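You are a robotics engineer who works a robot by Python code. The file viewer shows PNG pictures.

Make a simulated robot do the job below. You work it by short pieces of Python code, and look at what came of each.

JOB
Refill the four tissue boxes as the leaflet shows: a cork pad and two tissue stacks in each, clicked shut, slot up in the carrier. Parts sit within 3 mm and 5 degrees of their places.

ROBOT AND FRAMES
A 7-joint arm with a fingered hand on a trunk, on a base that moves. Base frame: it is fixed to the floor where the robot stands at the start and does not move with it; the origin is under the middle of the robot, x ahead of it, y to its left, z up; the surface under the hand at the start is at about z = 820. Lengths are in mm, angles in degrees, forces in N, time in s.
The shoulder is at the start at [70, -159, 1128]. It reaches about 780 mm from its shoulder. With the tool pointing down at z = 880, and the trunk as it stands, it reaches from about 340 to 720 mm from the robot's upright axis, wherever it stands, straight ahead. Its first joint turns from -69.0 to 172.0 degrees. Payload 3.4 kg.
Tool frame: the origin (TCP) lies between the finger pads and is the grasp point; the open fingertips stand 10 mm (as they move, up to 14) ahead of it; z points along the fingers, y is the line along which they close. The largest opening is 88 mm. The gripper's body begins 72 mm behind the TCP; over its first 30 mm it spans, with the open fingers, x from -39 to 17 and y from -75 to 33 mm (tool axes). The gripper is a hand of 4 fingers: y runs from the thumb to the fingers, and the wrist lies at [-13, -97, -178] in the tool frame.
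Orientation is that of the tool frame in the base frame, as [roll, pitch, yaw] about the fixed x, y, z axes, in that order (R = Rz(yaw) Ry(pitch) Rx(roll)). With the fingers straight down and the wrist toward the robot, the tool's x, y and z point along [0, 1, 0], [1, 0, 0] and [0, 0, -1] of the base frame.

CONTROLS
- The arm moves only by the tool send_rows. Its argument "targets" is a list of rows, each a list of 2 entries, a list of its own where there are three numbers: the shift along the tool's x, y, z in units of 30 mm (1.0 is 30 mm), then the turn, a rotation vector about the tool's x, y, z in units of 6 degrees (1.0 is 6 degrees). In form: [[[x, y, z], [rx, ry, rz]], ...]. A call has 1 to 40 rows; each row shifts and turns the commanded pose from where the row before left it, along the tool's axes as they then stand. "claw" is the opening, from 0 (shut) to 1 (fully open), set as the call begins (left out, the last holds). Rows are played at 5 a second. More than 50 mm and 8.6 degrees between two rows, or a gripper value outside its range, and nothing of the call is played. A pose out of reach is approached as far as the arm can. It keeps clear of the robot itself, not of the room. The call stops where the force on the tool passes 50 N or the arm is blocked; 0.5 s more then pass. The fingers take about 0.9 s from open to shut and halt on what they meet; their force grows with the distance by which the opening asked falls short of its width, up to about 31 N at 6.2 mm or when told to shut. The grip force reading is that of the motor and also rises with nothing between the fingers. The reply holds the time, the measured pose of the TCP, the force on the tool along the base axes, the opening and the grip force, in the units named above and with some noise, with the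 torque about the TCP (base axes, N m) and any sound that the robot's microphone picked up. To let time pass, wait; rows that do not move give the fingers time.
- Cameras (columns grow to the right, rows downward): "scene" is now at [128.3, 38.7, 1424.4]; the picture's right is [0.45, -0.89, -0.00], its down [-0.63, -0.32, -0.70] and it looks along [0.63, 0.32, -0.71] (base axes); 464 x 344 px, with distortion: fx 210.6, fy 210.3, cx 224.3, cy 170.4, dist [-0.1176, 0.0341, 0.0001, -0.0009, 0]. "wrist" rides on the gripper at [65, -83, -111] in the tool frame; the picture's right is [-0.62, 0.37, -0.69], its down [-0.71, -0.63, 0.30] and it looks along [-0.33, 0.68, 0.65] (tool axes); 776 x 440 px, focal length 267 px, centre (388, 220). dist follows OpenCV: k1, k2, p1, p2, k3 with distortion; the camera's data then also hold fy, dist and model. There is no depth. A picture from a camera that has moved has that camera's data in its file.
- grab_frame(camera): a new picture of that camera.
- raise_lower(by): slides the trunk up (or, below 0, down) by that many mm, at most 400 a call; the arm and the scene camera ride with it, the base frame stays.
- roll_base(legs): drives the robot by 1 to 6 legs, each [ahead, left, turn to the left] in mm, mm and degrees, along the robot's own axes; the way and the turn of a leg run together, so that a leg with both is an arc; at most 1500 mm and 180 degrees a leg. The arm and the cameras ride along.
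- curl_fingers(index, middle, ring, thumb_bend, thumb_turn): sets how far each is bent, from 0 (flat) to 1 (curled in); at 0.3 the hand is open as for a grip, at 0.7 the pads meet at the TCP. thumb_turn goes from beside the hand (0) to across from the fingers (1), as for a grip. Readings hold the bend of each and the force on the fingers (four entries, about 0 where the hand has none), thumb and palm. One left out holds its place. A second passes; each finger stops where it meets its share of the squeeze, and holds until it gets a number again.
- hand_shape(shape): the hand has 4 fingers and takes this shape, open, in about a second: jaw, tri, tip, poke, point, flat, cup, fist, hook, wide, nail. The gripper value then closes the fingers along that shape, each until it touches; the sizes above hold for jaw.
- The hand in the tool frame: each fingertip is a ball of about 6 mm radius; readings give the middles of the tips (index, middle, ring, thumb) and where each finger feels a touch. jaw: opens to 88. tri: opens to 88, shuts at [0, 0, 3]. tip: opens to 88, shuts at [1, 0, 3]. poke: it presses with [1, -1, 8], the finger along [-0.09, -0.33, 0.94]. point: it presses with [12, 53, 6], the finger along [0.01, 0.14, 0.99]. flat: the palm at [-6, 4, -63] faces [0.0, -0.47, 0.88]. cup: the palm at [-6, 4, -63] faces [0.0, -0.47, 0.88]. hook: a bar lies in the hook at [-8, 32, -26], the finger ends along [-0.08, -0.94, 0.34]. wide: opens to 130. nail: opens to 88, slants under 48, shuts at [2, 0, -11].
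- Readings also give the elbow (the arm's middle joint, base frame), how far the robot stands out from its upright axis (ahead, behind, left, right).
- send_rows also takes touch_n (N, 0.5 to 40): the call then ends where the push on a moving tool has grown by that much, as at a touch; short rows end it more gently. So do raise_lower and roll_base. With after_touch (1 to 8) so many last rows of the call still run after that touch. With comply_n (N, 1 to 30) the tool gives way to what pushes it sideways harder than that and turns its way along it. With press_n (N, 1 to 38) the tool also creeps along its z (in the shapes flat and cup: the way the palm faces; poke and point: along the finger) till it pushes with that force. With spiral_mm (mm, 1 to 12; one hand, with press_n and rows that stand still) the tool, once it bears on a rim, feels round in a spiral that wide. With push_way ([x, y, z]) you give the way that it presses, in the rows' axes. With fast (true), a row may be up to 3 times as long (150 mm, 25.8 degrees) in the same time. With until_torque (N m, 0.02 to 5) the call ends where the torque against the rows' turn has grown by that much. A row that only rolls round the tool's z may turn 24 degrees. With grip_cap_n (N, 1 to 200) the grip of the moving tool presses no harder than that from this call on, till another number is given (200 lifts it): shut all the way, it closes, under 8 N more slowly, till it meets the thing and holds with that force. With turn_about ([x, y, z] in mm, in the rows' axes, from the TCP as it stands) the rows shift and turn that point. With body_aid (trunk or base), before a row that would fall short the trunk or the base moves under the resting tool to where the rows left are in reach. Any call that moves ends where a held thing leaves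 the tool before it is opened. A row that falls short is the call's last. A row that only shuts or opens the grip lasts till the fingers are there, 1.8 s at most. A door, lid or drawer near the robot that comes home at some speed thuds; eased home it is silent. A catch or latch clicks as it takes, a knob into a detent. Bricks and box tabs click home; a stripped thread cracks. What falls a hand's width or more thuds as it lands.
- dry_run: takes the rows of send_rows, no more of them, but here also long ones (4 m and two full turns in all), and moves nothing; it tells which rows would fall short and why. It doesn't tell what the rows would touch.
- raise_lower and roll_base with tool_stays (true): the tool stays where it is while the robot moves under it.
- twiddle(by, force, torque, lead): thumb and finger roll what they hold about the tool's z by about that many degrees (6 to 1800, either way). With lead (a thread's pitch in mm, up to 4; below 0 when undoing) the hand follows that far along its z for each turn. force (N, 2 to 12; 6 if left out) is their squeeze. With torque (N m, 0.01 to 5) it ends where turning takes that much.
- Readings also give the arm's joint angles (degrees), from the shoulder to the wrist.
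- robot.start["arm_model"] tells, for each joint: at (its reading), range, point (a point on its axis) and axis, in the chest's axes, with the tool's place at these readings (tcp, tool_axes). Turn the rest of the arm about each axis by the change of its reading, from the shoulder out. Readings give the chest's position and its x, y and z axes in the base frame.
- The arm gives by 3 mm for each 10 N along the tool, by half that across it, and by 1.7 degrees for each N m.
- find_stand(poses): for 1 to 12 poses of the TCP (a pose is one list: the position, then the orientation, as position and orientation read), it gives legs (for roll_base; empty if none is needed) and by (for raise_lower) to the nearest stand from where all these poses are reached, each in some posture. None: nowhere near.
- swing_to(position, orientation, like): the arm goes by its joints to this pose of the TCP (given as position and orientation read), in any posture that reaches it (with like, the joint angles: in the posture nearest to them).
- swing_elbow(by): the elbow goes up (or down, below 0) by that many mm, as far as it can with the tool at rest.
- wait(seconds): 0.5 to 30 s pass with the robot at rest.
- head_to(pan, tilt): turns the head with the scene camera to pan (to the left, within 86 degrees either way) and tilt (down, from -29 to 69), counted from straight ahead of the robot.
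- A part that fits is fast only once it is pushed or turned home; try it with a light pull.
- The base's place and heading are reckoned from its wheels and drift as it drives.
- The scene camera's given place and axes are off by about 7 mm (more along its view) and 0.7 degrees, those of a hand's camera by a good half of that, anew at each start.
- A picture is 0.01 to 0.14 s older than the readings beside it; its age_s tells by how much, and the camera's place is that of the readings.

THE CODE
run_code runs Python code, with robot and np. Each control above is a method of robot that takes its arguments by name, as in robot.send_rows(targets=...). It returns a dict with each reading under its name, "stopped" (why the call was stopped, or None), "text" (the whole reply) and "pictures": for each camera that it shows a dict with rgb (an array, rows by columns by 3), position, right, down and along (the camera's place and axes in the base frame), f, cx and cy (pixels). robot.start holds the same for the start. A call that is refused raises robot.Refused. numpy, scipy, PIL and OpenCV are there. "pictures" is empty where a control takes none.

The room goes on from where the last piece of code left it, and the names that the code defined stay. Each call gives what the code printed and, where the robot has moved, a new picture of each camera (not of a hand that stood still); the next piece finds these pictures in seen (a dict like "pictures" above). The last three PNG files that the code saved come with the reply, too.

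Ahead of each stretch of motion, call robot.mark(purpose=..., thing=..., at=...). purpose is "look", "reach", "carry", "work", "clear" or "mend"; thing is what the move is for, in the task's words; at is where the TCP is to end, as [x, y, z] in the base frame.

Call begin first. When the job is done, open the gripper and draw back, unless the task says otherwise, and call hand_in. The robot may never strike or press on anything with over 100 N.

Request:
begin()

```text
The code runs in /workdir/runs/start0.
time: 0.0
position: [436.7, 137.5, 1147.7]
orientation: [180.0, -0.2, 90.0]
wrist_force: [0.1, 0.5, 0.0]
ft_torque: [-0.02, -0.02, -0.01]
finger_gap: 87.4
finger_force: 0.0
shape: jaw
bend: [0.3, 0.3, 0.3, 0.3, 0.97]
finger forces: [0.1, 0.0, 0.0, 0.0, 0.0, 0.0]
fingertips: [[5.4, 48.5, 1.8], [-9.6, 50.3, 3.2], [-22.7, 50.2, 0.2], [-1.0, -50.5, 0.9]]
joint angles: [143.2, 4.4, 72.6, 92.0, 106.1, 73.9, -97.1]
elbow: [246.7, -150.5, 1344.3]
trunk travel left (down, up): [-750.0, 90.0]
robot x, y, heading: [-1.0, 4.3, 0.2]
stands out: [501.0, 225.0, 221.0, 222.0]
chest position: [0.7, -0.3, 1127.1]
chest axes: [[1.0, 0.0, -0.0005], [0.0, 1.0, 0.0003], [0.0005, -0.0003, 1.0]]
head pan, tilt: [26.8, 45.2]
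at 0 s; pictures: scene, wrist
```

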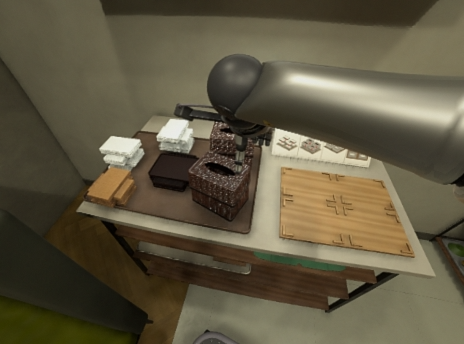

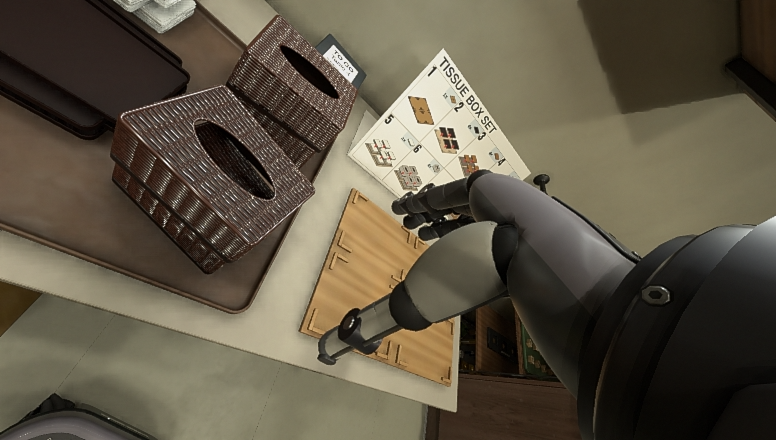

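```python
import cv2, json
from PIL import Image
print(robot.start.keys())
for k,v in robot.start.items():
    if k not in ('pictures','text'): print(k, v)
for c,p in robot.start['pictures'].items():
    print(c, {k:v for k,v in p.items() if k!='rgb'})
def save(img,name,s=1,box=None):
    a=img
    if box is not None:
        a=a[box[1]:box[3],box[0]:box[2]]
    a=cv2.resize(a,None,fx=s,fy=s,interpolation=cv2.INTER_CUBIC)
    Image.fromarray(a).save(name)
P=robot.start['pictures']
save(P['scene']['rgb'],'s.png',4,(60,90,450,300))
save(P['wrist']['rgb'],'w.png',5,(330,30,560,230))
save(P['wrist']['rgb'],'w2.png',2)
```

```text
dict_keys(['stopped', 'text', 'time', 'position', 'orientation', 'wrist_force', 'ft_torque', 'finger_gap', 'finger_force', 'shape', 'bend', 'finger forces', 'fingertips', 'joint angles', 'elbow', 'trunk travel left (down, up)', 'robot x, y, heading', 'stands out', 'chest position', 'chest axes', 'head pan, tilt', 'pictures', 'arm_model'])
stopped None
time 0.0
position [436.7, 137.5, 1147.7]
orientation [180.0, -0.2, 90.0]
wrist_force [0.1, 0.5, 0.0]
ft_torque [-0.02, -0.02, -0.01]
finger_gap 87.4
finger_force 0.0
shape jaw
bend [0.3, 0.3, 0.3, 0.3, 0.97]
finger forces [0.1, 0.0, 0.0, 0.0, 0.0, 0.0]
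fingertips [[5.4, 48.5, 1.8], [-9.6, 50.3, 3.2], [-22.7, 50.2, 0.2], [-1.0, -50.5, 0.9]]
joint angles [143.2, 4.4, 72.6, 92.0, 106.1, 73.9, -97.1]
elbow [246.7, -150.5, 1344.3]
trunk travel left (down, up) [-750.0, 90.0]
robot x, y, heading [-1.0, 4.3, 0.2]
stands out [501.0, 225.0, 221.0, 222.0]
chest position [0.7, -0.3, 1127.1]
chest axes [[1.0, 0.0, -0.0005], [0.0, 1.0, 0.0003], [0.0005, -0.0003, 1.0]]
head pan, tilt [26.8, 45.2]
arm_model {'at': [143.15, 4.42, 72.58, 92.01, 106.13, 73.93, -97.11], 'range': [[-66.0, 170.0], [-23.0, 147.0], [-147.0, 147.0], [2.0, 144.0], [-164.0, 164.0], [-115.0, 115.0], [-172.0, 172.0]], 'point': [[69.5, -91.7, 0.3], [69.5, -158.4, 0.4], [119.6, -164.8, 67.3], [244.7, -152.7, 220.2], [286.6, -64.8, 228.9], [338.8, 124.7, 199.3], [372.0, 124.7, 155.4]], 'axis': [[0.0, -1.0, 0.0003], [0.8005, -0.0002, -0.5993], [0.5976, -0.0768, 0.7981], [-0.75, 0.2987, 0.5902], [0.2625, 0.9534, -0.1489], [-0.7917, 0.1246, -0.5981], [0.6028, -0.0003, -0.7979]], 'slides': [False, False, False, False, False, False, False], 'tcp': [435.9, 137.3, 21.6], 'tool_axes': [[0.0008, 1.0, 0.0003], [1.0, -0.0008, 0.0012], [0.0012, 0.0003, -1.0]]}
scene {'position': array([ 128.3,   38.7, 1424.4]), 'right': array([ 4.506e-01, -8.927e-01, -5.000e-04]), 'down': array([-0.6338, -0.3195, -0.7044]), 'along': array([ 0.6286,  0.3177, -0.7098]), 'f': 210.6, 'cx': 224.3, 'cy': 170.4, 'fy': 210.3, 'dist': array([-1.176e-01,  3.410e-02,  1.000e-04, -9.000e-04,  0.000e+00]), 'model': 'radial', 'age_s': 0.019}
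wrist {'position': array([ 354.1,  201.7, 1257.7]), 'right': array([ 0.3685, -0.6204,  0.6924]), 'down': array([-0.6305, -0.7141, -0.3043]), 'along': array([ 0.6832, -0.3244, -0.6542]), 'f': 267.3, 'cx': 388.0, 'cy': 220.0, 'age_s': 0.032}
at 0 s; pictures: s.png, w.png, w2.png
```

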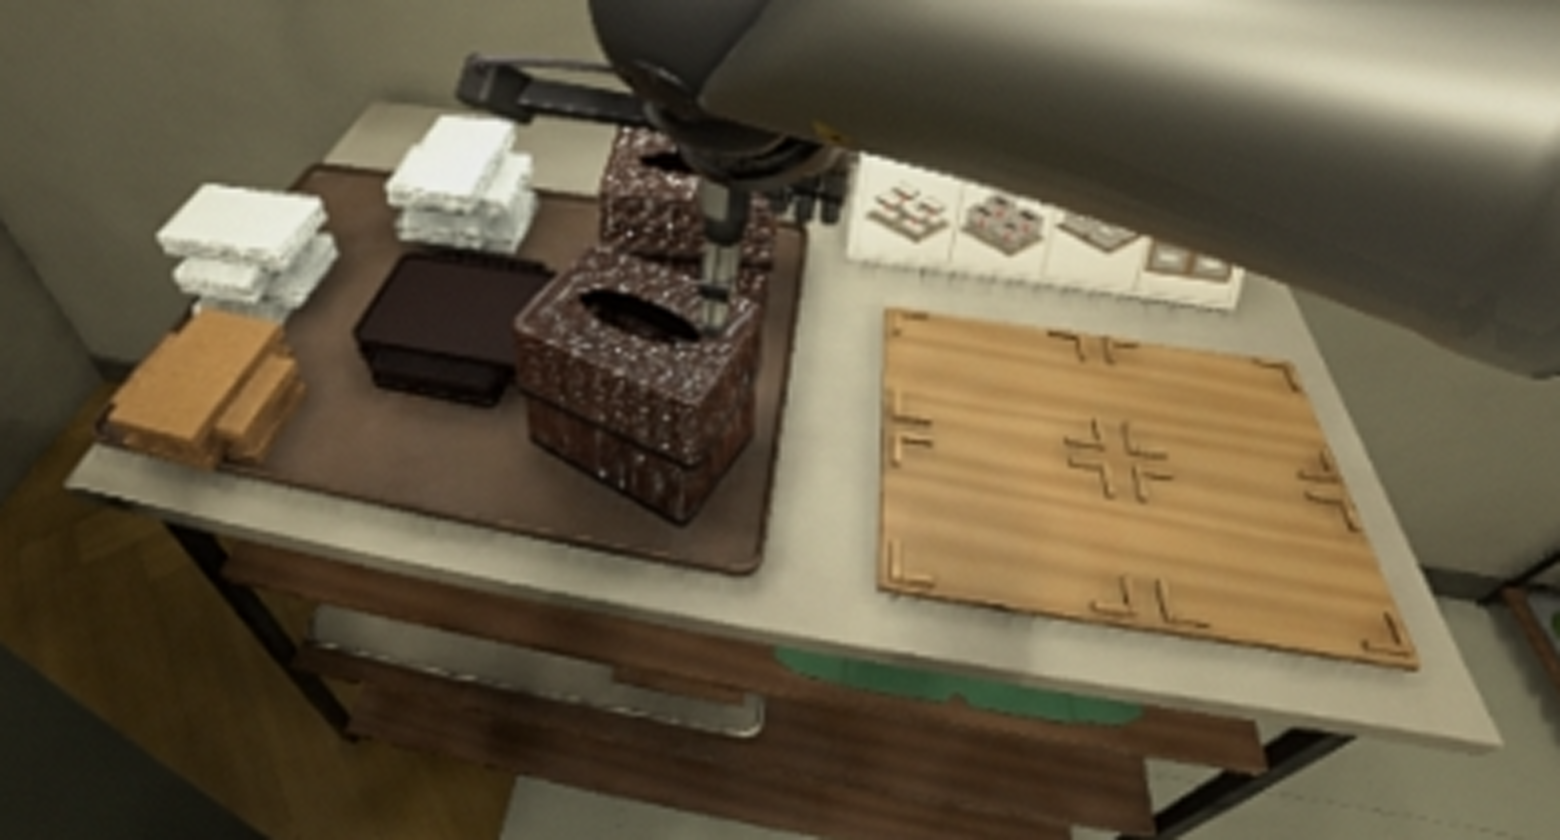

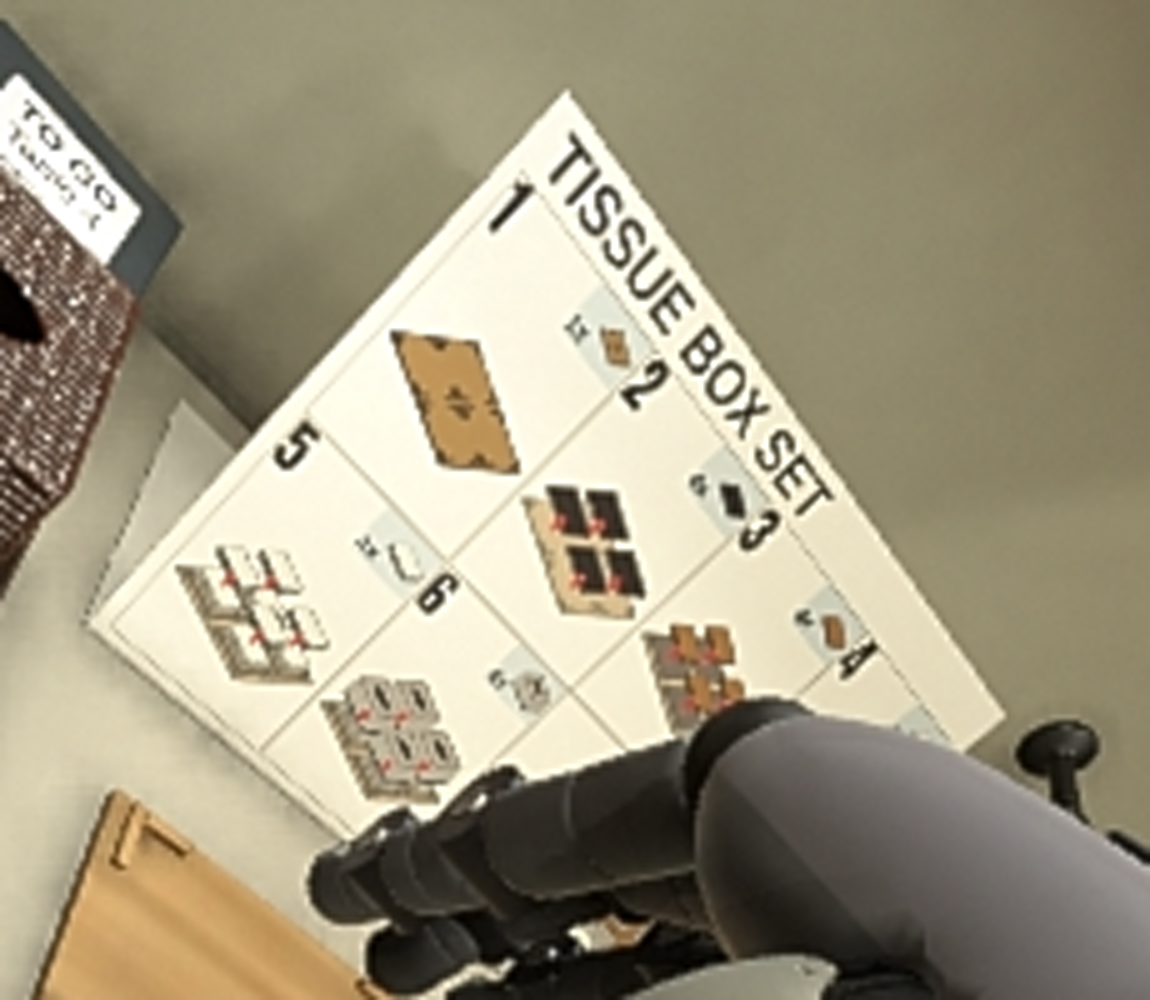

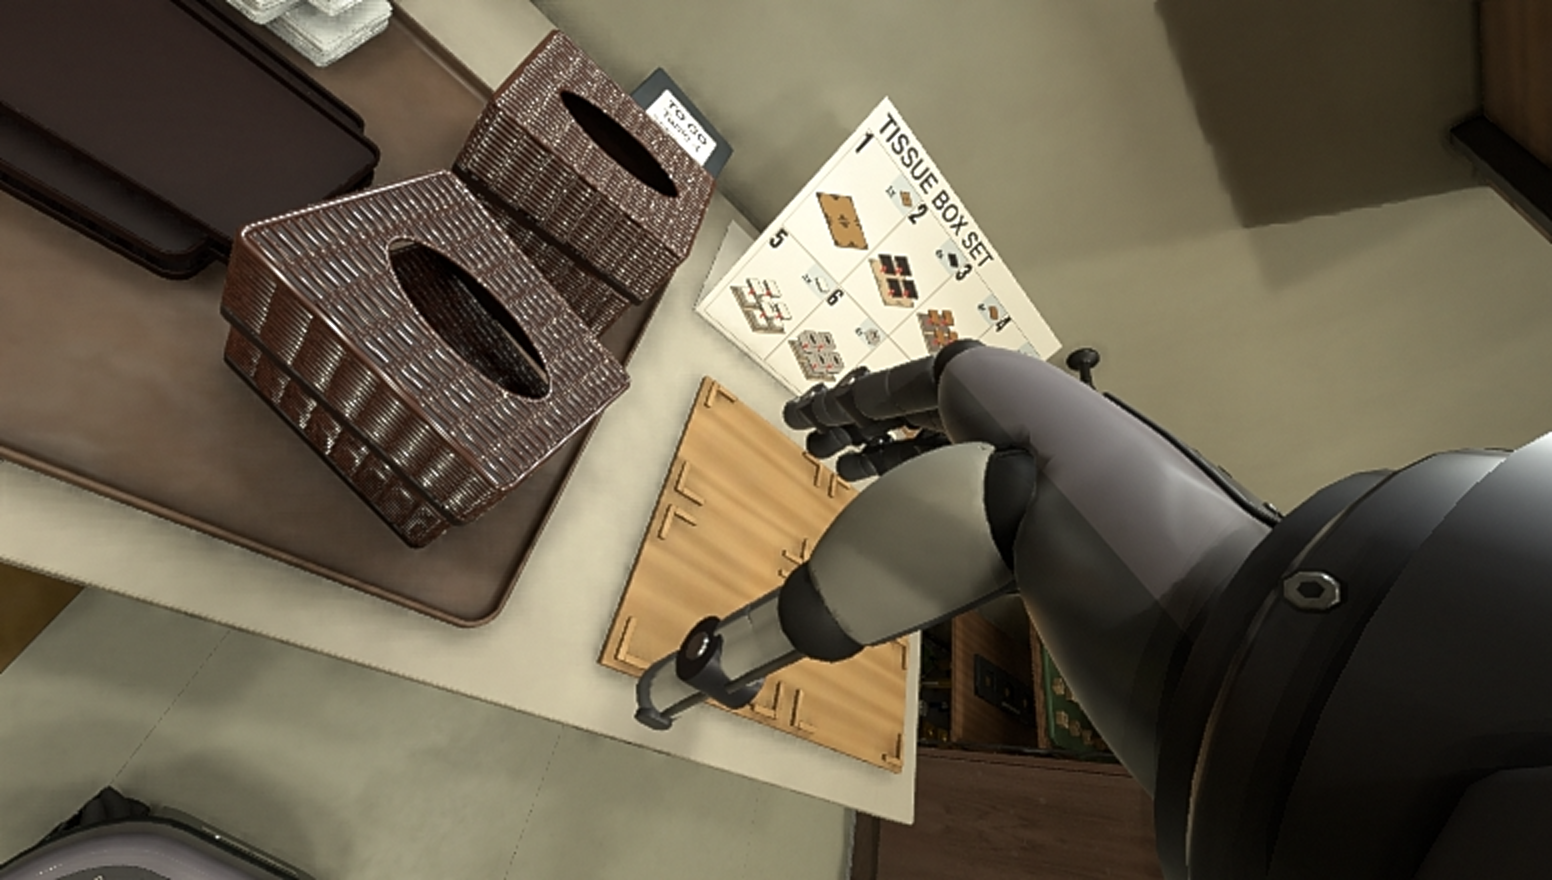

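```python
from scipy.spatial.transform import Rotation as Rot
from scipy.optimize import least_squares
def camR(c): 
    R=np.array([c['right'],c['down'],c['along']],float).T
    u,s,vt=np.linalg.svd(R); return u@vt
def proj(c,X):
    X=np.atleast_2d(np.array(X,float))
    Y=(X-c['position'])@camR(c)
    x=Y[:,0]/Y[:,2]; y=Y[:,1]/Y[:,2]
    if 'dist' in c:
        k1,k2,p1,p2,k3=c['dist']; r2=x*x+y*y
        d=1+k1*r2+k2*r2*r2+k3*r2**3
        x,y=x*d+2*p1*x*y+p2*(r2+2*x*x), y*d+p1*(r2+2*y*y)+2*p2*x*y
    return np.stack([c['f']*x+c['cx'],c.get('fy',c['f'])*y+c['cy']],1)
def ray(c,uv):
    uv=np.atleast_2d(np.array(uv,float))
    K=np.array([[c['f'],0,c['cx']],[0,c.get('fy',c['f']),c['cy']],[0,0,1]])
    d=np.array(c.get('dist',np.zeros(5)),float)
    n=cv2.undistortPointsIter(uv.reshape(-1,1,2),K,d,None,None,(cv2.TERM_CRITERIA_COUNT,50,0)).reshape(-1,2)
    D=np.c_[n,np.ones(len(n))]@camR(c).T
    return D/np.linalg.norm(D,axis=1,keepdims=True)
def onz(c,uv,z):
    D=ray(c,uv); t=(z-c['position'][2])/D[:,2]
    return c['position']+D*t[:,None]
def tri(obs):
    A=np.zeros((3,3));b=np.zeros(3)
    for c,uv in obs:
        d=ray(c,uv)[0]; M=np.eye(3)-np.outer(d,d); A+=M;b+=M@c['position']
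    X=np.linalg.solve(A,b)
    return X,[np.round(proj(c,X)[0]-uv,1) for c,uv in obs]
def ortho(c,z,xr,yr,s=2,grid=50):
    xs=np.arange(xr[1],xr[0],-1/s); ys=np.arange(yr[1],yr[0],-1/s)
    Yy,Xx=np.meshgrid(ys,xs)
    Pp=np.stack([Xx.ravel(),Yy.ravel(),np.full(Xx.size,z)],1)
    uv=proj(c,Pp)
    uv[((Pp-c['position'])@c['along'])<5]=-100
    uv=uv.astype(np.float32).reshape(Xx.shape+(2,))
    im=cv2.remap(c['rgb'],uv[...,0],uv[...,1],cv2.INTER_CUBIC)
    if grid:
        ov=im.copy()
        for x in range(int(np.ceil(xr[0]/grid)*grid),int(xr[1]),grid):
            r=int(round((xr[1]-x)*s)); cv2.line(ov,(0,r),(im.shape[1],r),(0,255,255),1); 
        for y in range(int(np.ceil(yr[0]/grid)*grid),int(yr[1]),grid):
            q=int(round((yr[1]-y)*s)); cv2.line(ov,(q,0),(q,im.shape[0]),(0,255,255),1); 
        im=cv2.addWeighted(im,0.7,ov,0.3,0)
        for x in range(int(np.ceil(xr[0]/grid)*grid),int(xr[1]),grid):
            r=int(round((xr[1]-x)*s)); cv2.putText(im,str(x),(2,r-2),0,0.45,(255,255,0),1)
        for y in range(int(np.ceil(yr[0]/grid)*grid),int(yr[1]),grid):
            q=int(round((yr[1]-y)*s)); cv2.putText(im,str(y),(q+2,12),0,0.45,(255,255,0),1)
    return im
def grab(cam,n=4):
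    ps=[robot.grab_frame(camera=cam)['pictures'][cam] for i in range(n)]
    c=dict(ps[-1]); c['rgb']=np.clip(np.mean([p['rgb'].astype(float) for p in ps],0)+0.5,0,255).astype(np.uint8)
    for k in ('position','right','down','along'): c[k]=np.mean([p[k] for p in ps],0)
    print(cam,'pos sd',np.std([p['position'] for p in ps],0))
    return c
S0=grab('scene',6); W0=grab('wrist',6)
Image.fromarray(ortho(S0,820,(250,800),(-300,750),1.5)).save('a.png')
Image.fromarray(ortho(W0,820,(250,800),(-300,750),1.5)).save('b.png')
print(robot.grab_frame(camera='scene')['text'])
```

```text
scene pos sd [2.84217094e-14 7.10542736e-15 2.27373675e-13]
wrist pos sd [5.68434189e-14 2.84217094e-14 0.00000000e+00]
taken
at 0 s; pictures: a.png, b.png
```

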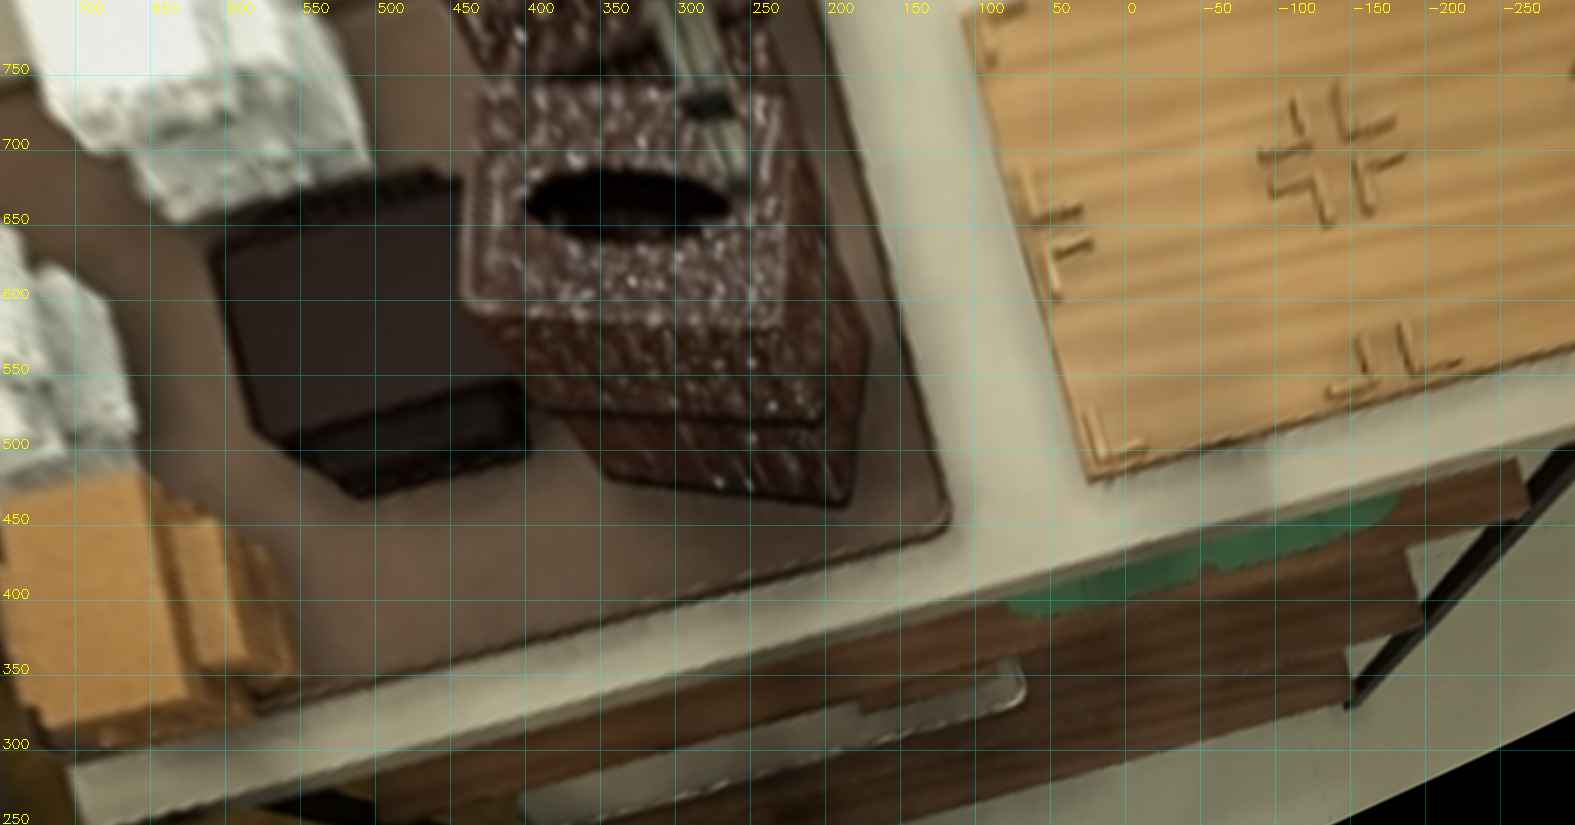

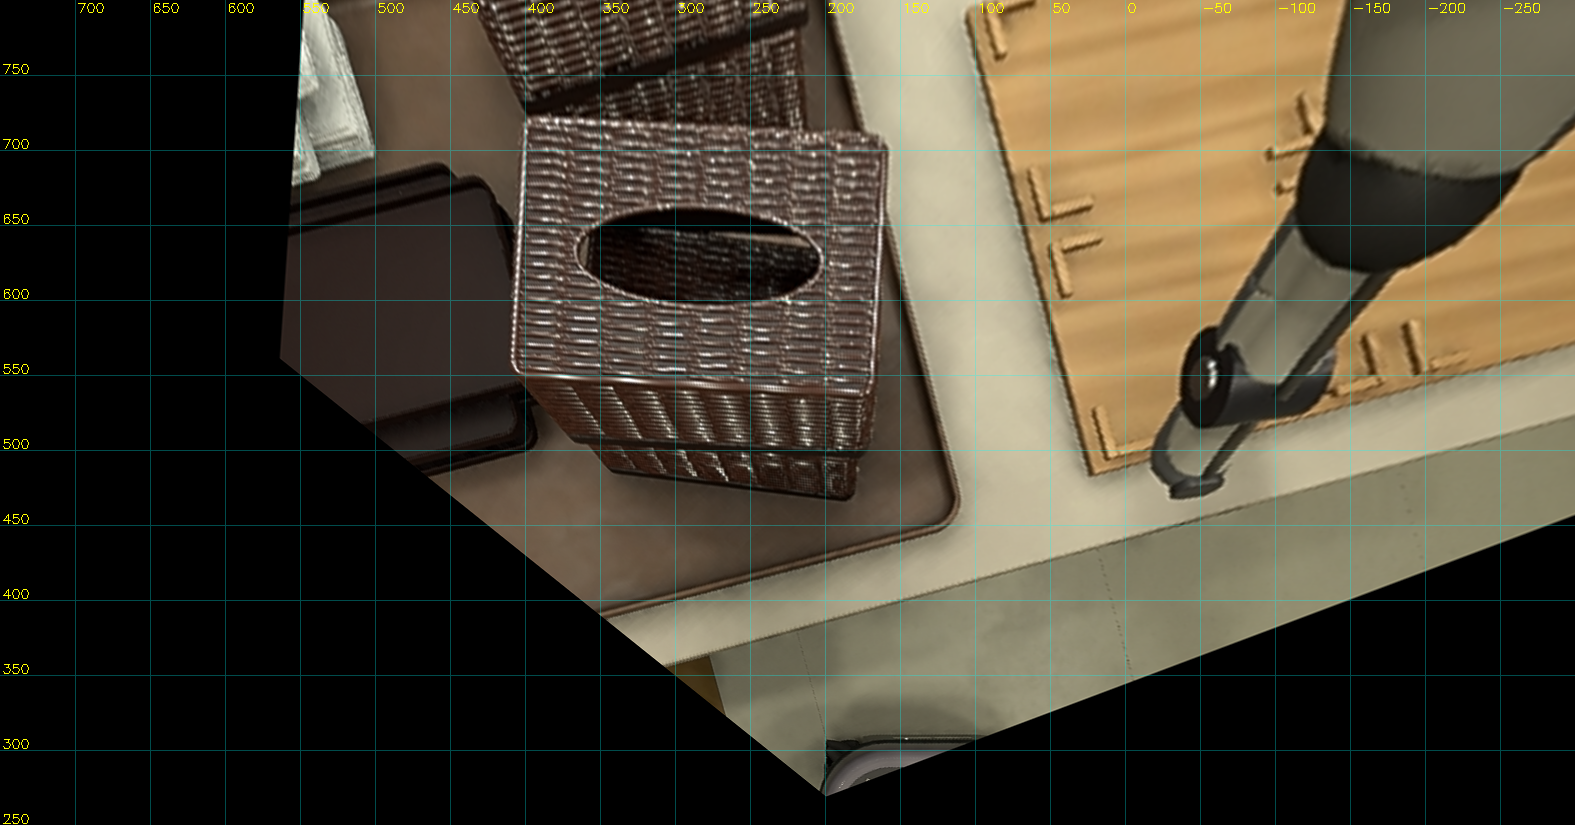

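```python
save(S0['rgb'],'s.png',10,(260,115,385,175))
# leaflet corners in the wrist picture
TL=np.array([330+567/5,30+90/5]);TR=np.array([330+1005/5,30+714/5]);BL=np.array([330+88/5,30+625/5])
print(TL,TR,BL)
X,e=tri([(W0,BL),(S0,[60+848/4,90+258/4])]);print(X,e)
BRs=onz(S0,[60+1238/4,90+308/4],820)[0]; BLs=onz(S0,[60+848/4,90+258/4],820)[0]; print(BLs,BRs, onz(W0,BL,820))
BR=proj(W0,BRs)[0];print(BR)
H=cv2.getPerspectiveTransform(np.float32([TL,TR,BR,BL]),np.float32([[0,0],[1400,0],[1400,900],[0,900]]))
Image.fromarray(cv2.warpPerspective(W0['rgb'],H,(1400,900),flags=cv2.INTER_CUBIC)).save('a.png')
save(S0['rgb'],'b.png',8,(75,105,275,245))
```

```text
[443.4  48. ] [531.  172.8] [347.6 155. ]
[847.46774724 165.82010542 821.99667369] [array([-0.8,  0.5]), array([ 0.2, -0.5])]
[846.39398103 166.12498466 820.        ] [ 966.59328424 -245.32627205  820.        ] [[853.10957535 165.27692639 820.        ]]
[450.88986857 240.83749598]
at 0 s; pictures: s.png, a.png, b.png
```

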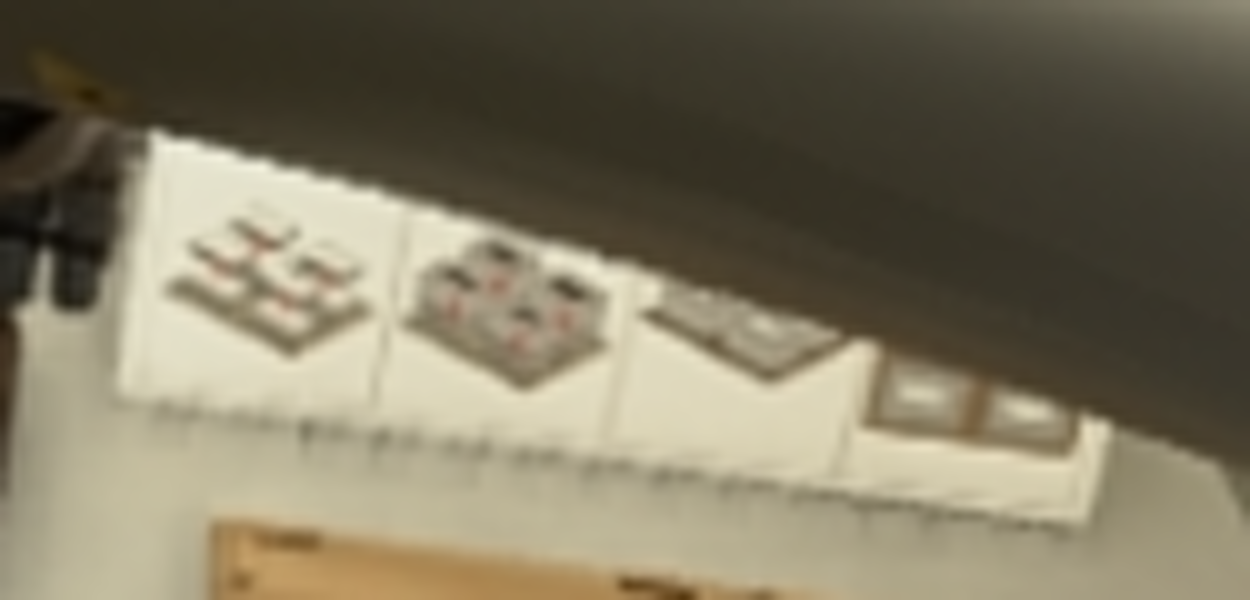

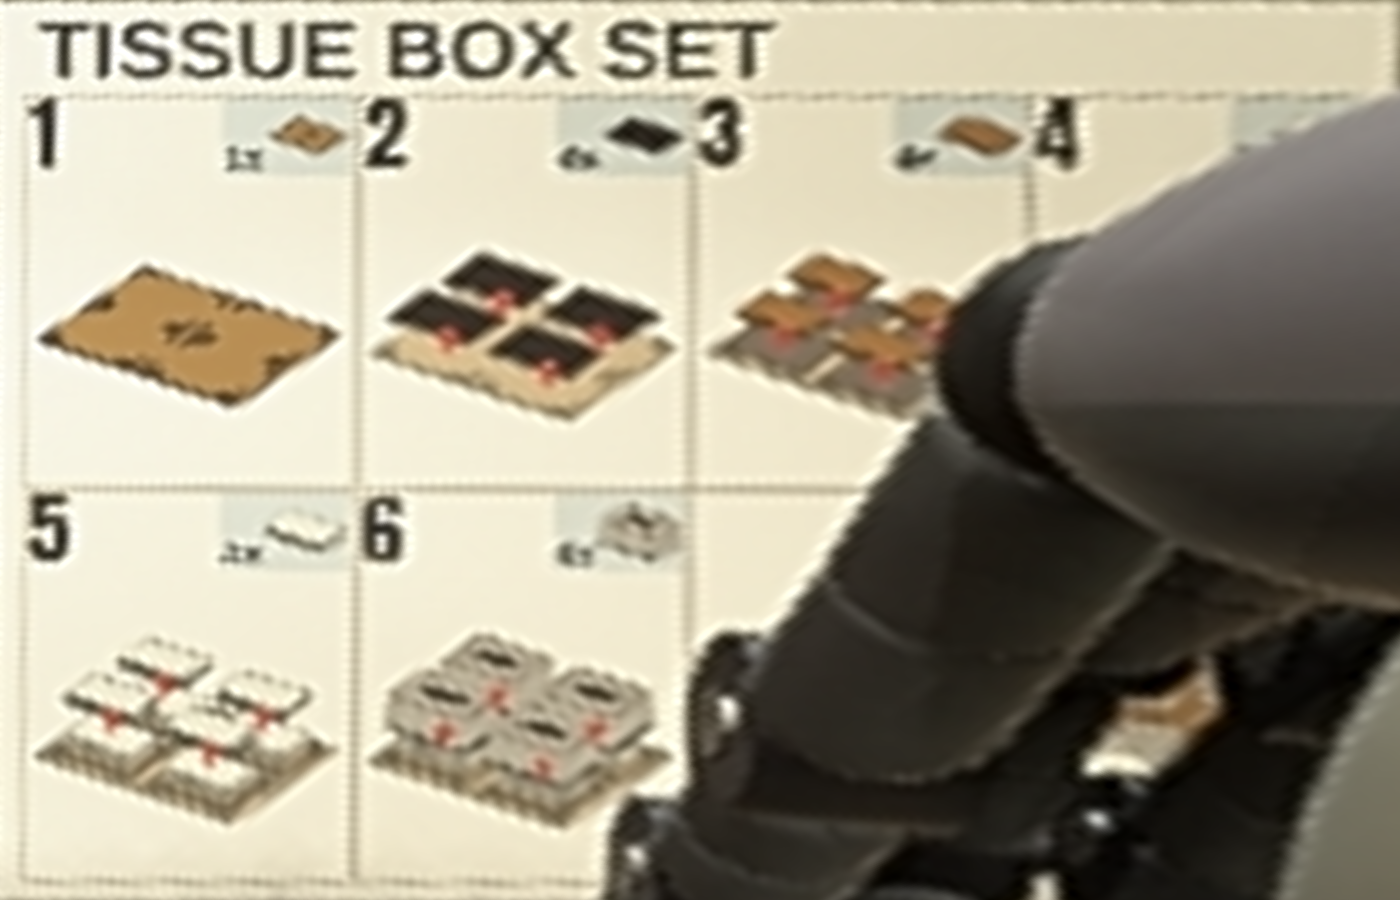

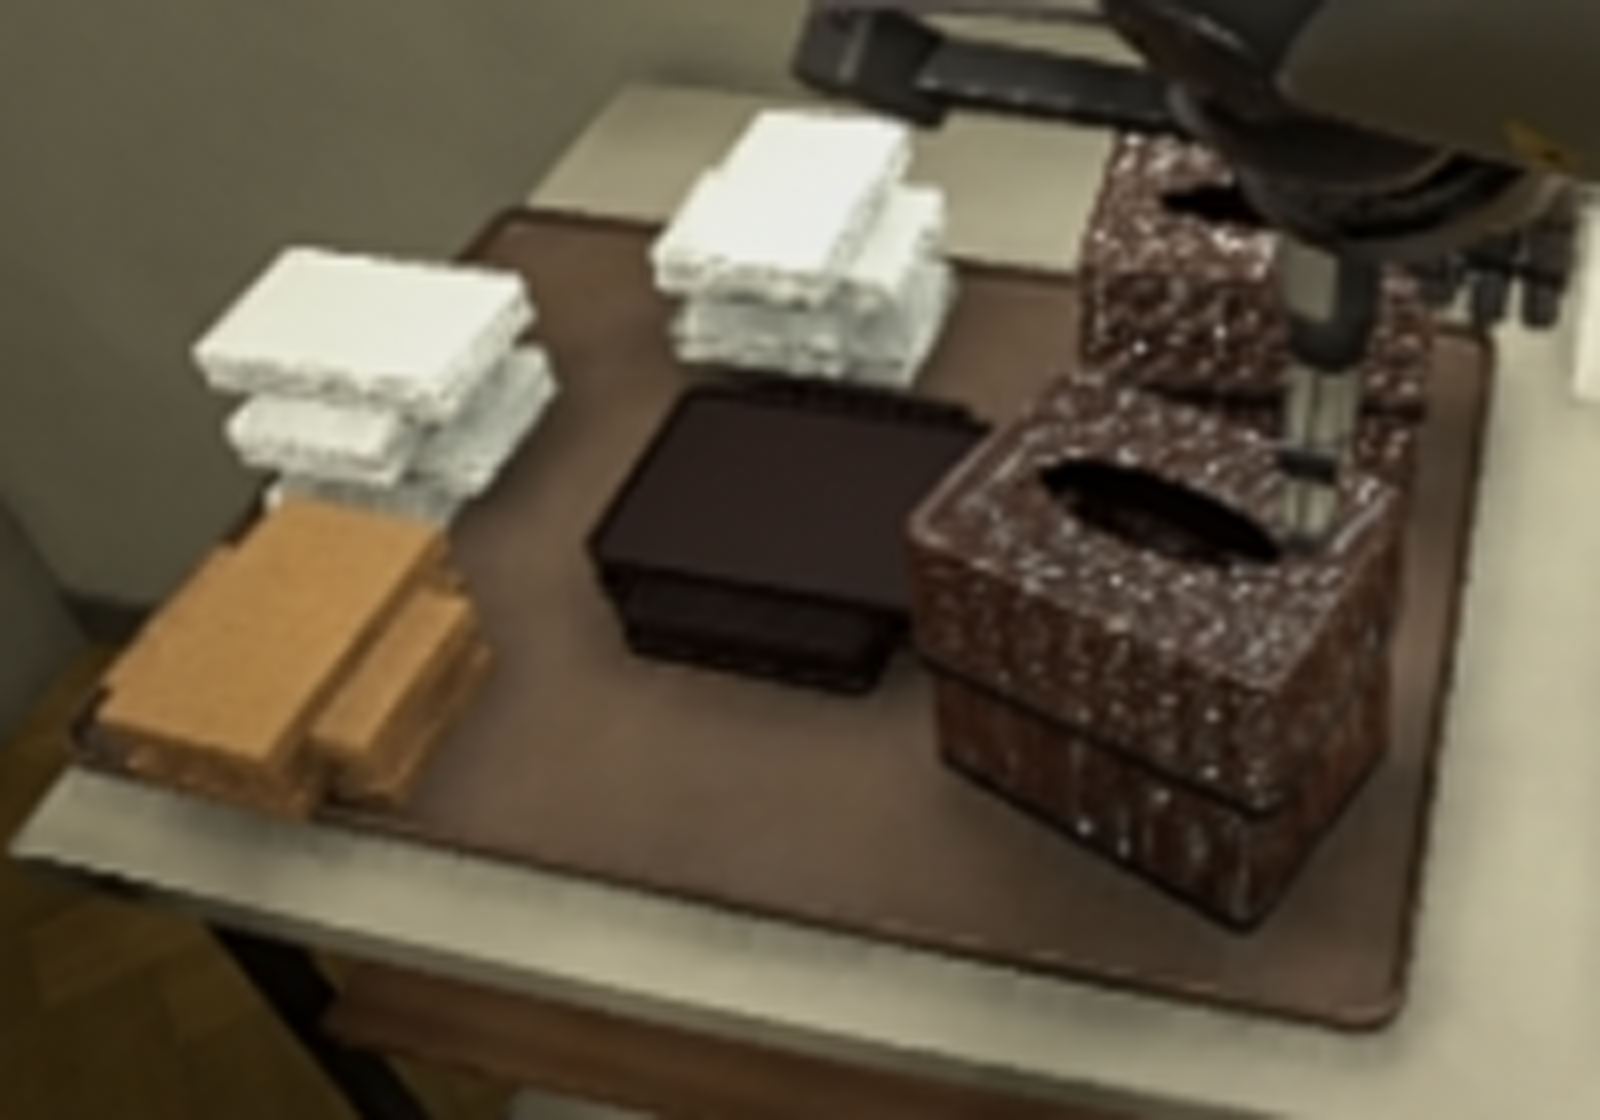

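```python
def gam(img,g=0.5): return (255*(img/255.)**g).astype(np.uint8)
def zoom(c,box,s,name,g=1.0,tick=10,pts=None):
    a=c['rgb'][box[1]:box[3],box[0]:box[2]]
    a=cv2.resize(gam(a,g),None,fx=s,fy=s,interpolation=cv2.INTER_CUBIC)
    for u in range(int(np.ceil(box[0]/tick)*tick),box[2],tick):
        q=int((u-box[0]+0.5)*s); cv2.line(a,(q,0),(q,8),(255,255,0),1); cv2.putText(a,str(u),(q-10,20),0,0.35,(255,255,0),1)
    for v in range(int(np.ceil(box[1]/tick)*tick),box[3],tick):
        q=int((v-box[1]+0.5)*s); cv2.line(a,(0,q),(8,q),(255,255,0),1); cv2.putText(a,str(v),(10,q+4),0,0.35,(255,255,0),1)
    if pts is not None:
        for p in pts:
            cv2.circle(a,(int((p[0]-box[0]+0.5)*s),int((p[1]-box[1]+0.5)*s)),2,(0,255,0),-1)
    Image.fromarray(a).save(name)
zoom(W0,(0,0,220,160),7,'a.png',0.5)
zoom(W0,(100,0,380,290),4,'b.png',0.7)
zoom(S0,(135,135,215,205),14,'c.png',0.45,5)
```

```text
at 0 s; pictures: a.png, b.png, c.png
```

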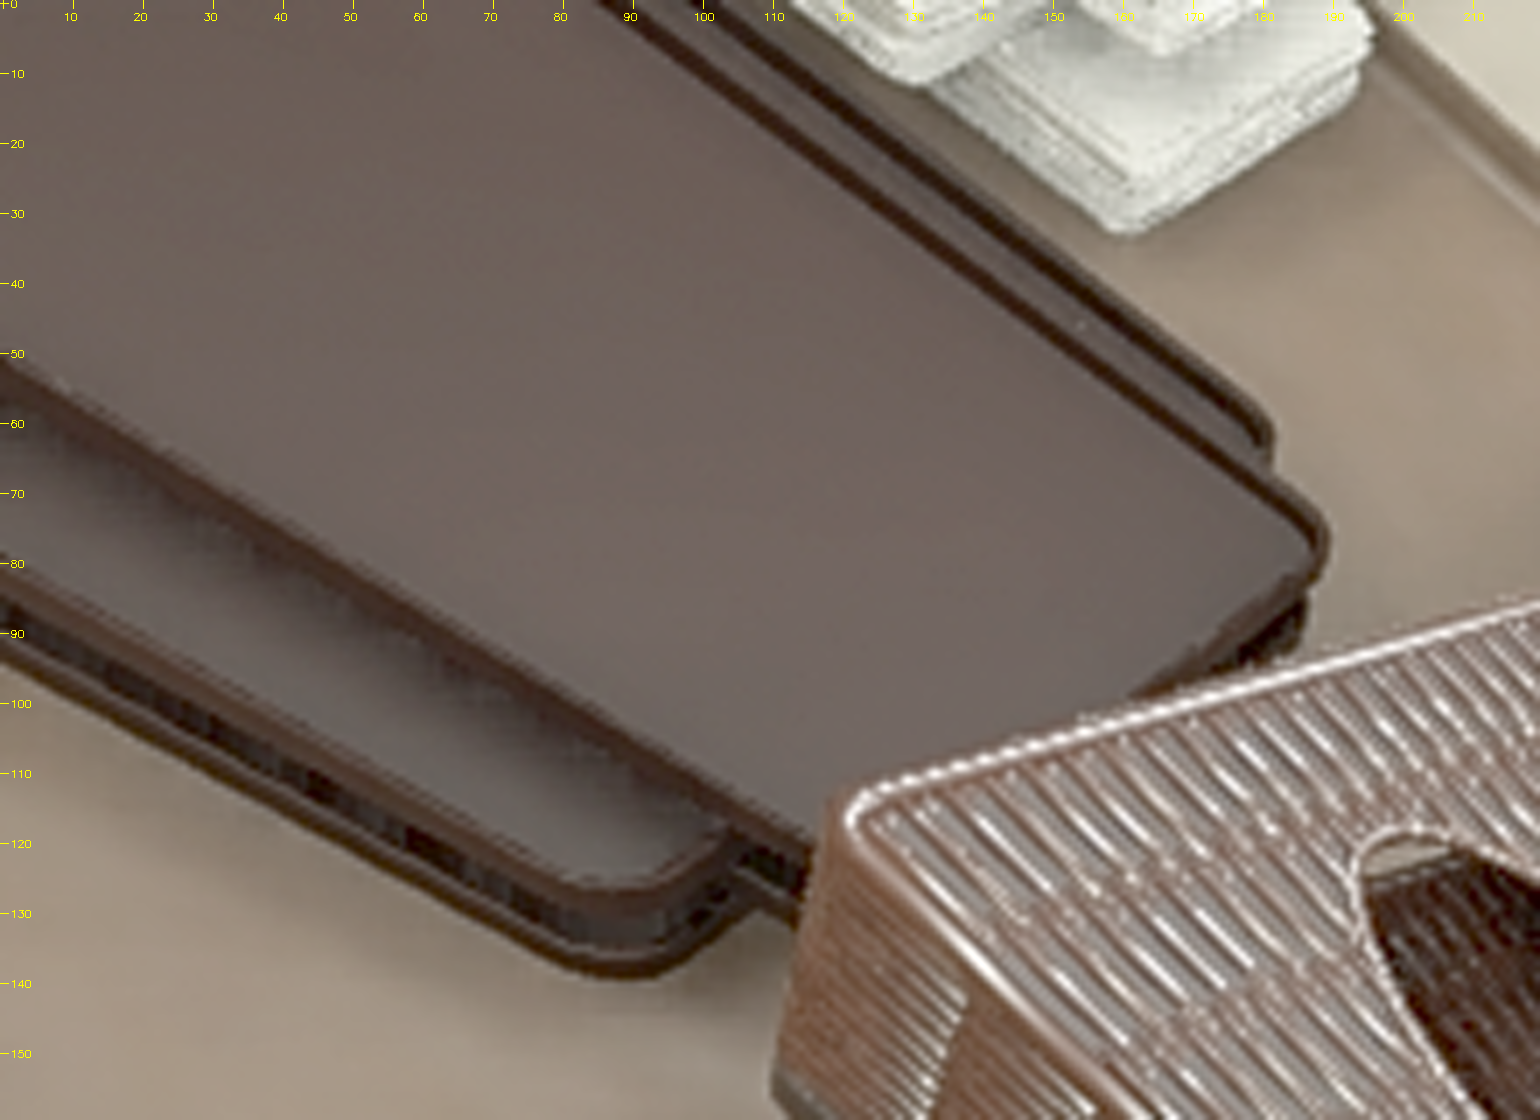

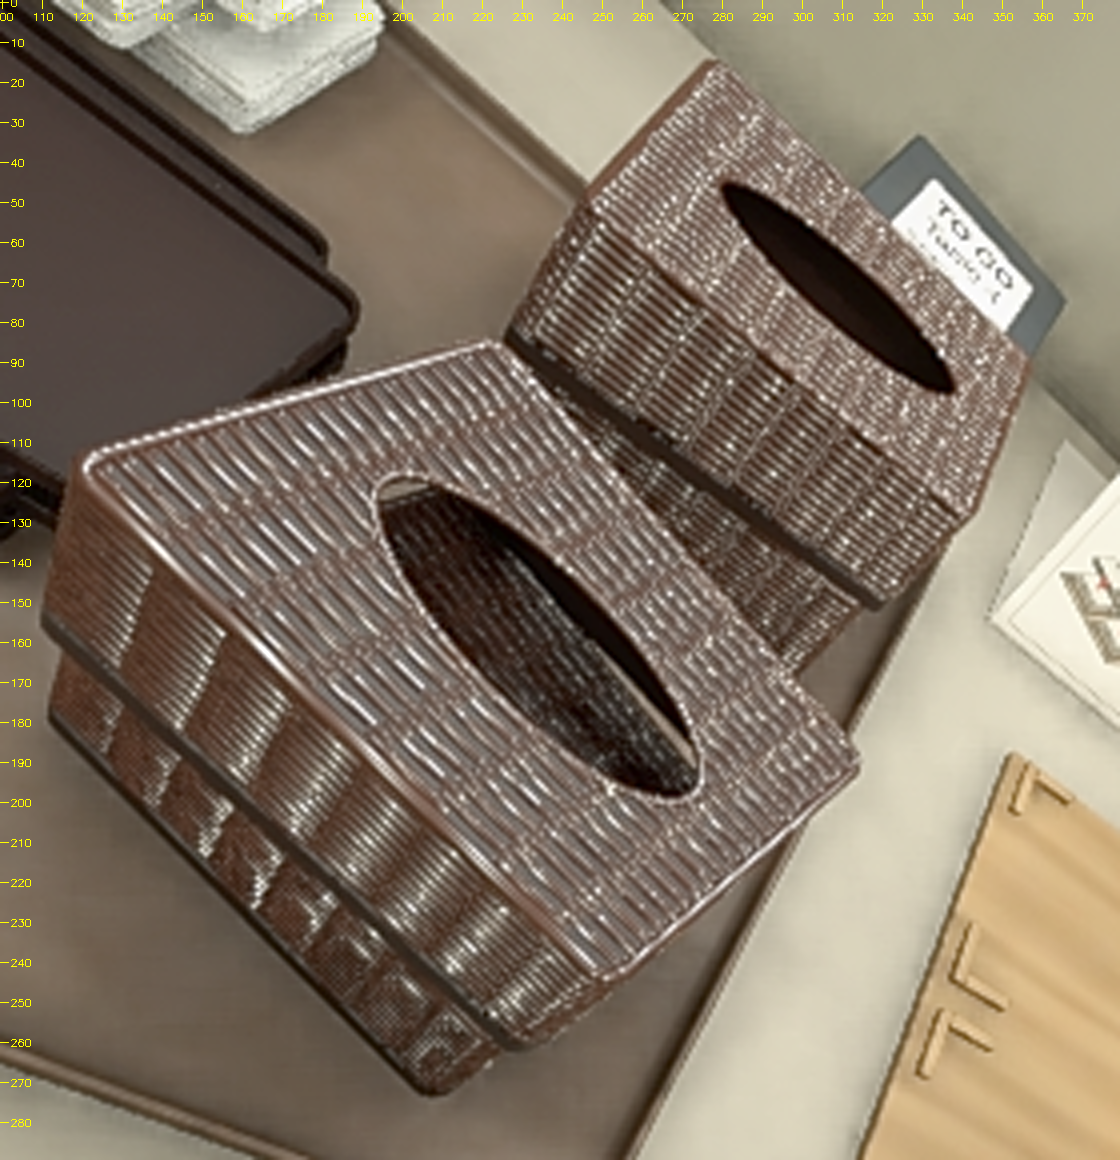

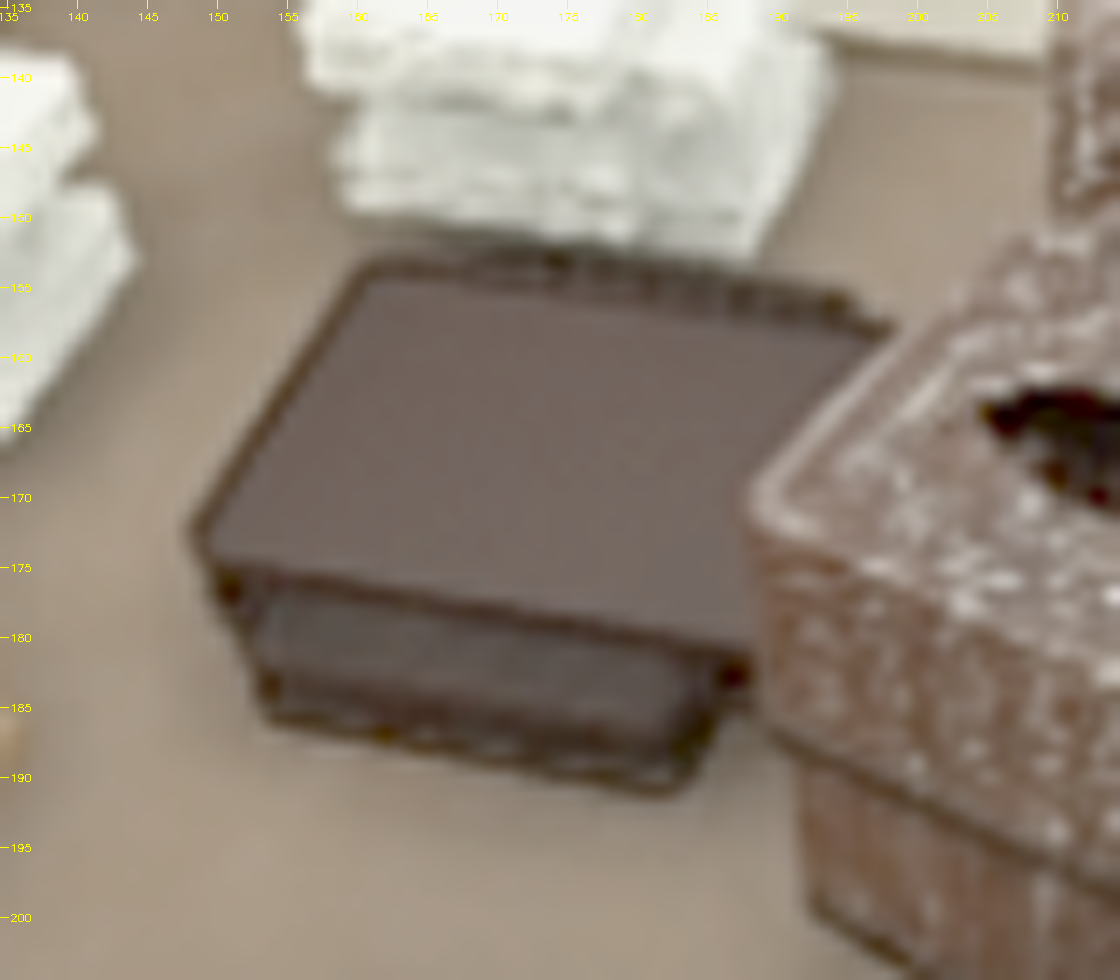

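```python
np.set_printoptions(precision=1,suppress=True,linewidth=160)
def sp(x,y): return [75+x/8-0.44,105+y/8-0.44]
# cover A top corners
cw=[(119,114),(224,84),(316,191),(248,246)]
cs=[sp(902,522),sp(1085,362),sp(1412,470),sp(1268,695)]
Xs=[]
for a,b in zip(cw,cs):
    X,e=tri([(W0,a),(S0,b)]);print(X,e);Xs.append(X)
for z in (950,960,970):
    Q=onz(W0,cw,z); print(z,Q,np.linalg.norm(Q-np.roll(Q,1,0),axis=1))
print('bottom',tri([(W0,(207,273)),(S0,sp(1245,935))]),tri([(W0,(111,180)),(S0,sp(937,768))]))
print('mid',tri([(W0,(229,262)),(S0,sp(1270,818))]),tri([(W0,(110,156)),(S0,sp(915,665))]))
print('plates',tri([(W0,(89,139)),(S0,(182.5,191))]),tri([(W0,(181,60)),(S0,(195,155.5))]),tri([(W0,(189,76)),(S0,(199,158))]))
print('tissue',tri([(W0,(160,33)),(S0,(188,153))]))
def s4(x,y): return [60+x/4-0.37,90+y/4-0.37]
print('carrier',tri([(W0,(352.5,188)),(S0,s4(885,308))]),tri([(W0,(299,331)),(S0,s4(878,590))]),tri([(W0,(451,386)),(S0,s4(1418,667))]))
print('table corner',tri([(W0,(457,411.5)),(S0,s4(1502,745))]), onz(S0,[s4(65,487),s4(1502,745),s4(375,102),s4(1285,280)],820))
for z in (880,890,900):
    print('tis1',z,onz(S0,[sp(190,350),sp(288,248),sp(525,272),sp(455,395)],z))
    print('tis2',z,onz(S0,[sp(655,255),sp(762,110),sp(908,120),sp(820,272)],z))
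for z in (860,870,880):
    print('cork',z,onz(S0,[sp(92,720),sp(283,498),sp(448,525),sp(268,760)],z))
for z in (850,860):
    print('base',z,onz(S0,[(147,174),(160.5,152.5),(200,158)],z))
```

```text
[484.8 342.1 968.3] [array([-5.4, -2.5]), array([1.2, 0.1])]
[606.6 336.4 959.2] [array([1.4, 0.3]), array([-0.4,  0.2])]
[571.2 174.5 992.1] [array([ 1.7, -0.6]), array([-0.5,  0.5])]
[471.9 183.5 967.1] [array([-1.6,  0.2]), array([ 0.5, -0.3])]
950 [[494.8 347.5 950. ]
 [613.1 341.4 950. ]
 [602.6 171.3 950. ]
 [480.2 181.4 950. ]] [166.7 118.5 170.4 122.8]
960 [[490.2 342.8 960. ]
 [604.7 336.8 960. ]
 [594.5 172.3 960. ]
 [476.1 182.1 960. ]] [161.3 114.6 164.9 118.8]
970 [[485.6 338.  970. ]
 [596.3 332.3 970. ]
 [586.5 173.3 970. ]
 [472.  182.7 970. ]] [155.9 110.8 159.3 114.8]
bottom (array([468.7, 186.2, 810.9]), [array([-2.2,  0.2]), array([ 0.7, -0.3])]) (array([488.2, 350.6, 802.3]), [array([-3.6, -1. ]), array([ 0.9, -0. ])])
mid (array([472.2, 180.5, 894. ]), [array([-1.3,  0.1]), array([ 0.4, -0.2])]) (array([481.4, 345.6, 885.2]), [array([-4.7, -1.6]), array([1.1, 0. ])])
plates (array([509.1, 404.4, 804.1]), [array([-4.6, -1.9]), array([1.1, 0.1])]) (array([671.4, 446.3, 841.1]), [array([-3.8, -1.7]), array([ 1.1, -0.2])]) (array([645.7, 409.6, 862.4]), [array([-3.2, -1.1]), array([ 0.9, -0.2])])
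tissue (array([738.1, 539.2, 767.3]), [array([-1.9, -1.4]), array([0.6, 0.1])])
carrier (array([779.5, 107.9, 830.5]), [array([-0.5,  0.3]), array([ 0.2, -0.3])]) (array([482.5,  22.5, 816.6]), [array([-1.4,  0.5]), array([ 0.6, -0.4])]) (array([ 594.5, -381.8,  822. ]), [array([-0.7,  0.4]), array([ 0.4, -0.5])])
table corner (array([ 563.7, -440.6,  809.1]), [array([-0.6,  0.4]), array([ 0.4, -0.4])]) [[ 242.3  687.9  820. ]
 [ 554.2 -431.   820. ]
 [ 875.8  863.3  820. ]
 [1046.8 -297.   820. ]]
tis1 880 [[487.5 821.3 880. ]
 [577.3 845.4 880. ]
 [620.4 701.1 880. ]
 [525.3 660.3 880. ]]
tis2 880 [[664.5 645.1 880. ]
 [812.8 685.  880. ]
 [842.2 596.4 880. ]
 [692.  552.5 880. ]]
tis1 890 [[481.  806.9 890. ]
 [569.1 830.6 890. ]
 [611.3 688.9 890. ]
 [518.  648.9 890. ]]
tis2 890 [[654.7 634.  890. ]
 [800.3 673.1 890. ]
 [829.1 586.2 890. ]
 [681.7 543.1 890. ]]
tis1 900 [[474.4 792.5 900. ]
 [560.8 815.8 900. ]
 [602.3 676.8 900. ]
 [510.7 637.5 900. ]]
tis2 900 [[644.8 622.9 900. ]
 [787.7 661.2 900. ]
 [816.  575.9 900. ]
 [671.3 533.6 900. ]]
cork 860 [[300.  674.1 860. ]
 [441.7 706.1 860. ]
 [466.2 615.4 860. ]
 [323.  583.4 860. ]]
cork 870 [[296.9 662.8 870. ]
 [436.1 694.3 870. ]
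 [460.2 605.1 870. ]
 [319.6 573.8 870. ]]
cork 880 [[293.9 651.6 880. ]
 [430.6 682.4 880. ]
 [454.2 594.9 880. ]
 [316.1 564.1 880. ]]
base 850 [[486.2 551.7 850. ]
 [610.8 586.2 850. ]
 [656.2 416.8 850. ]]
base 860 [[480.  542.8 860. ]
 [602.4 576.6 860. ]
 [647.  410.2 860. ]]
at 0 s; pictures: none, as the robot has not moved
```

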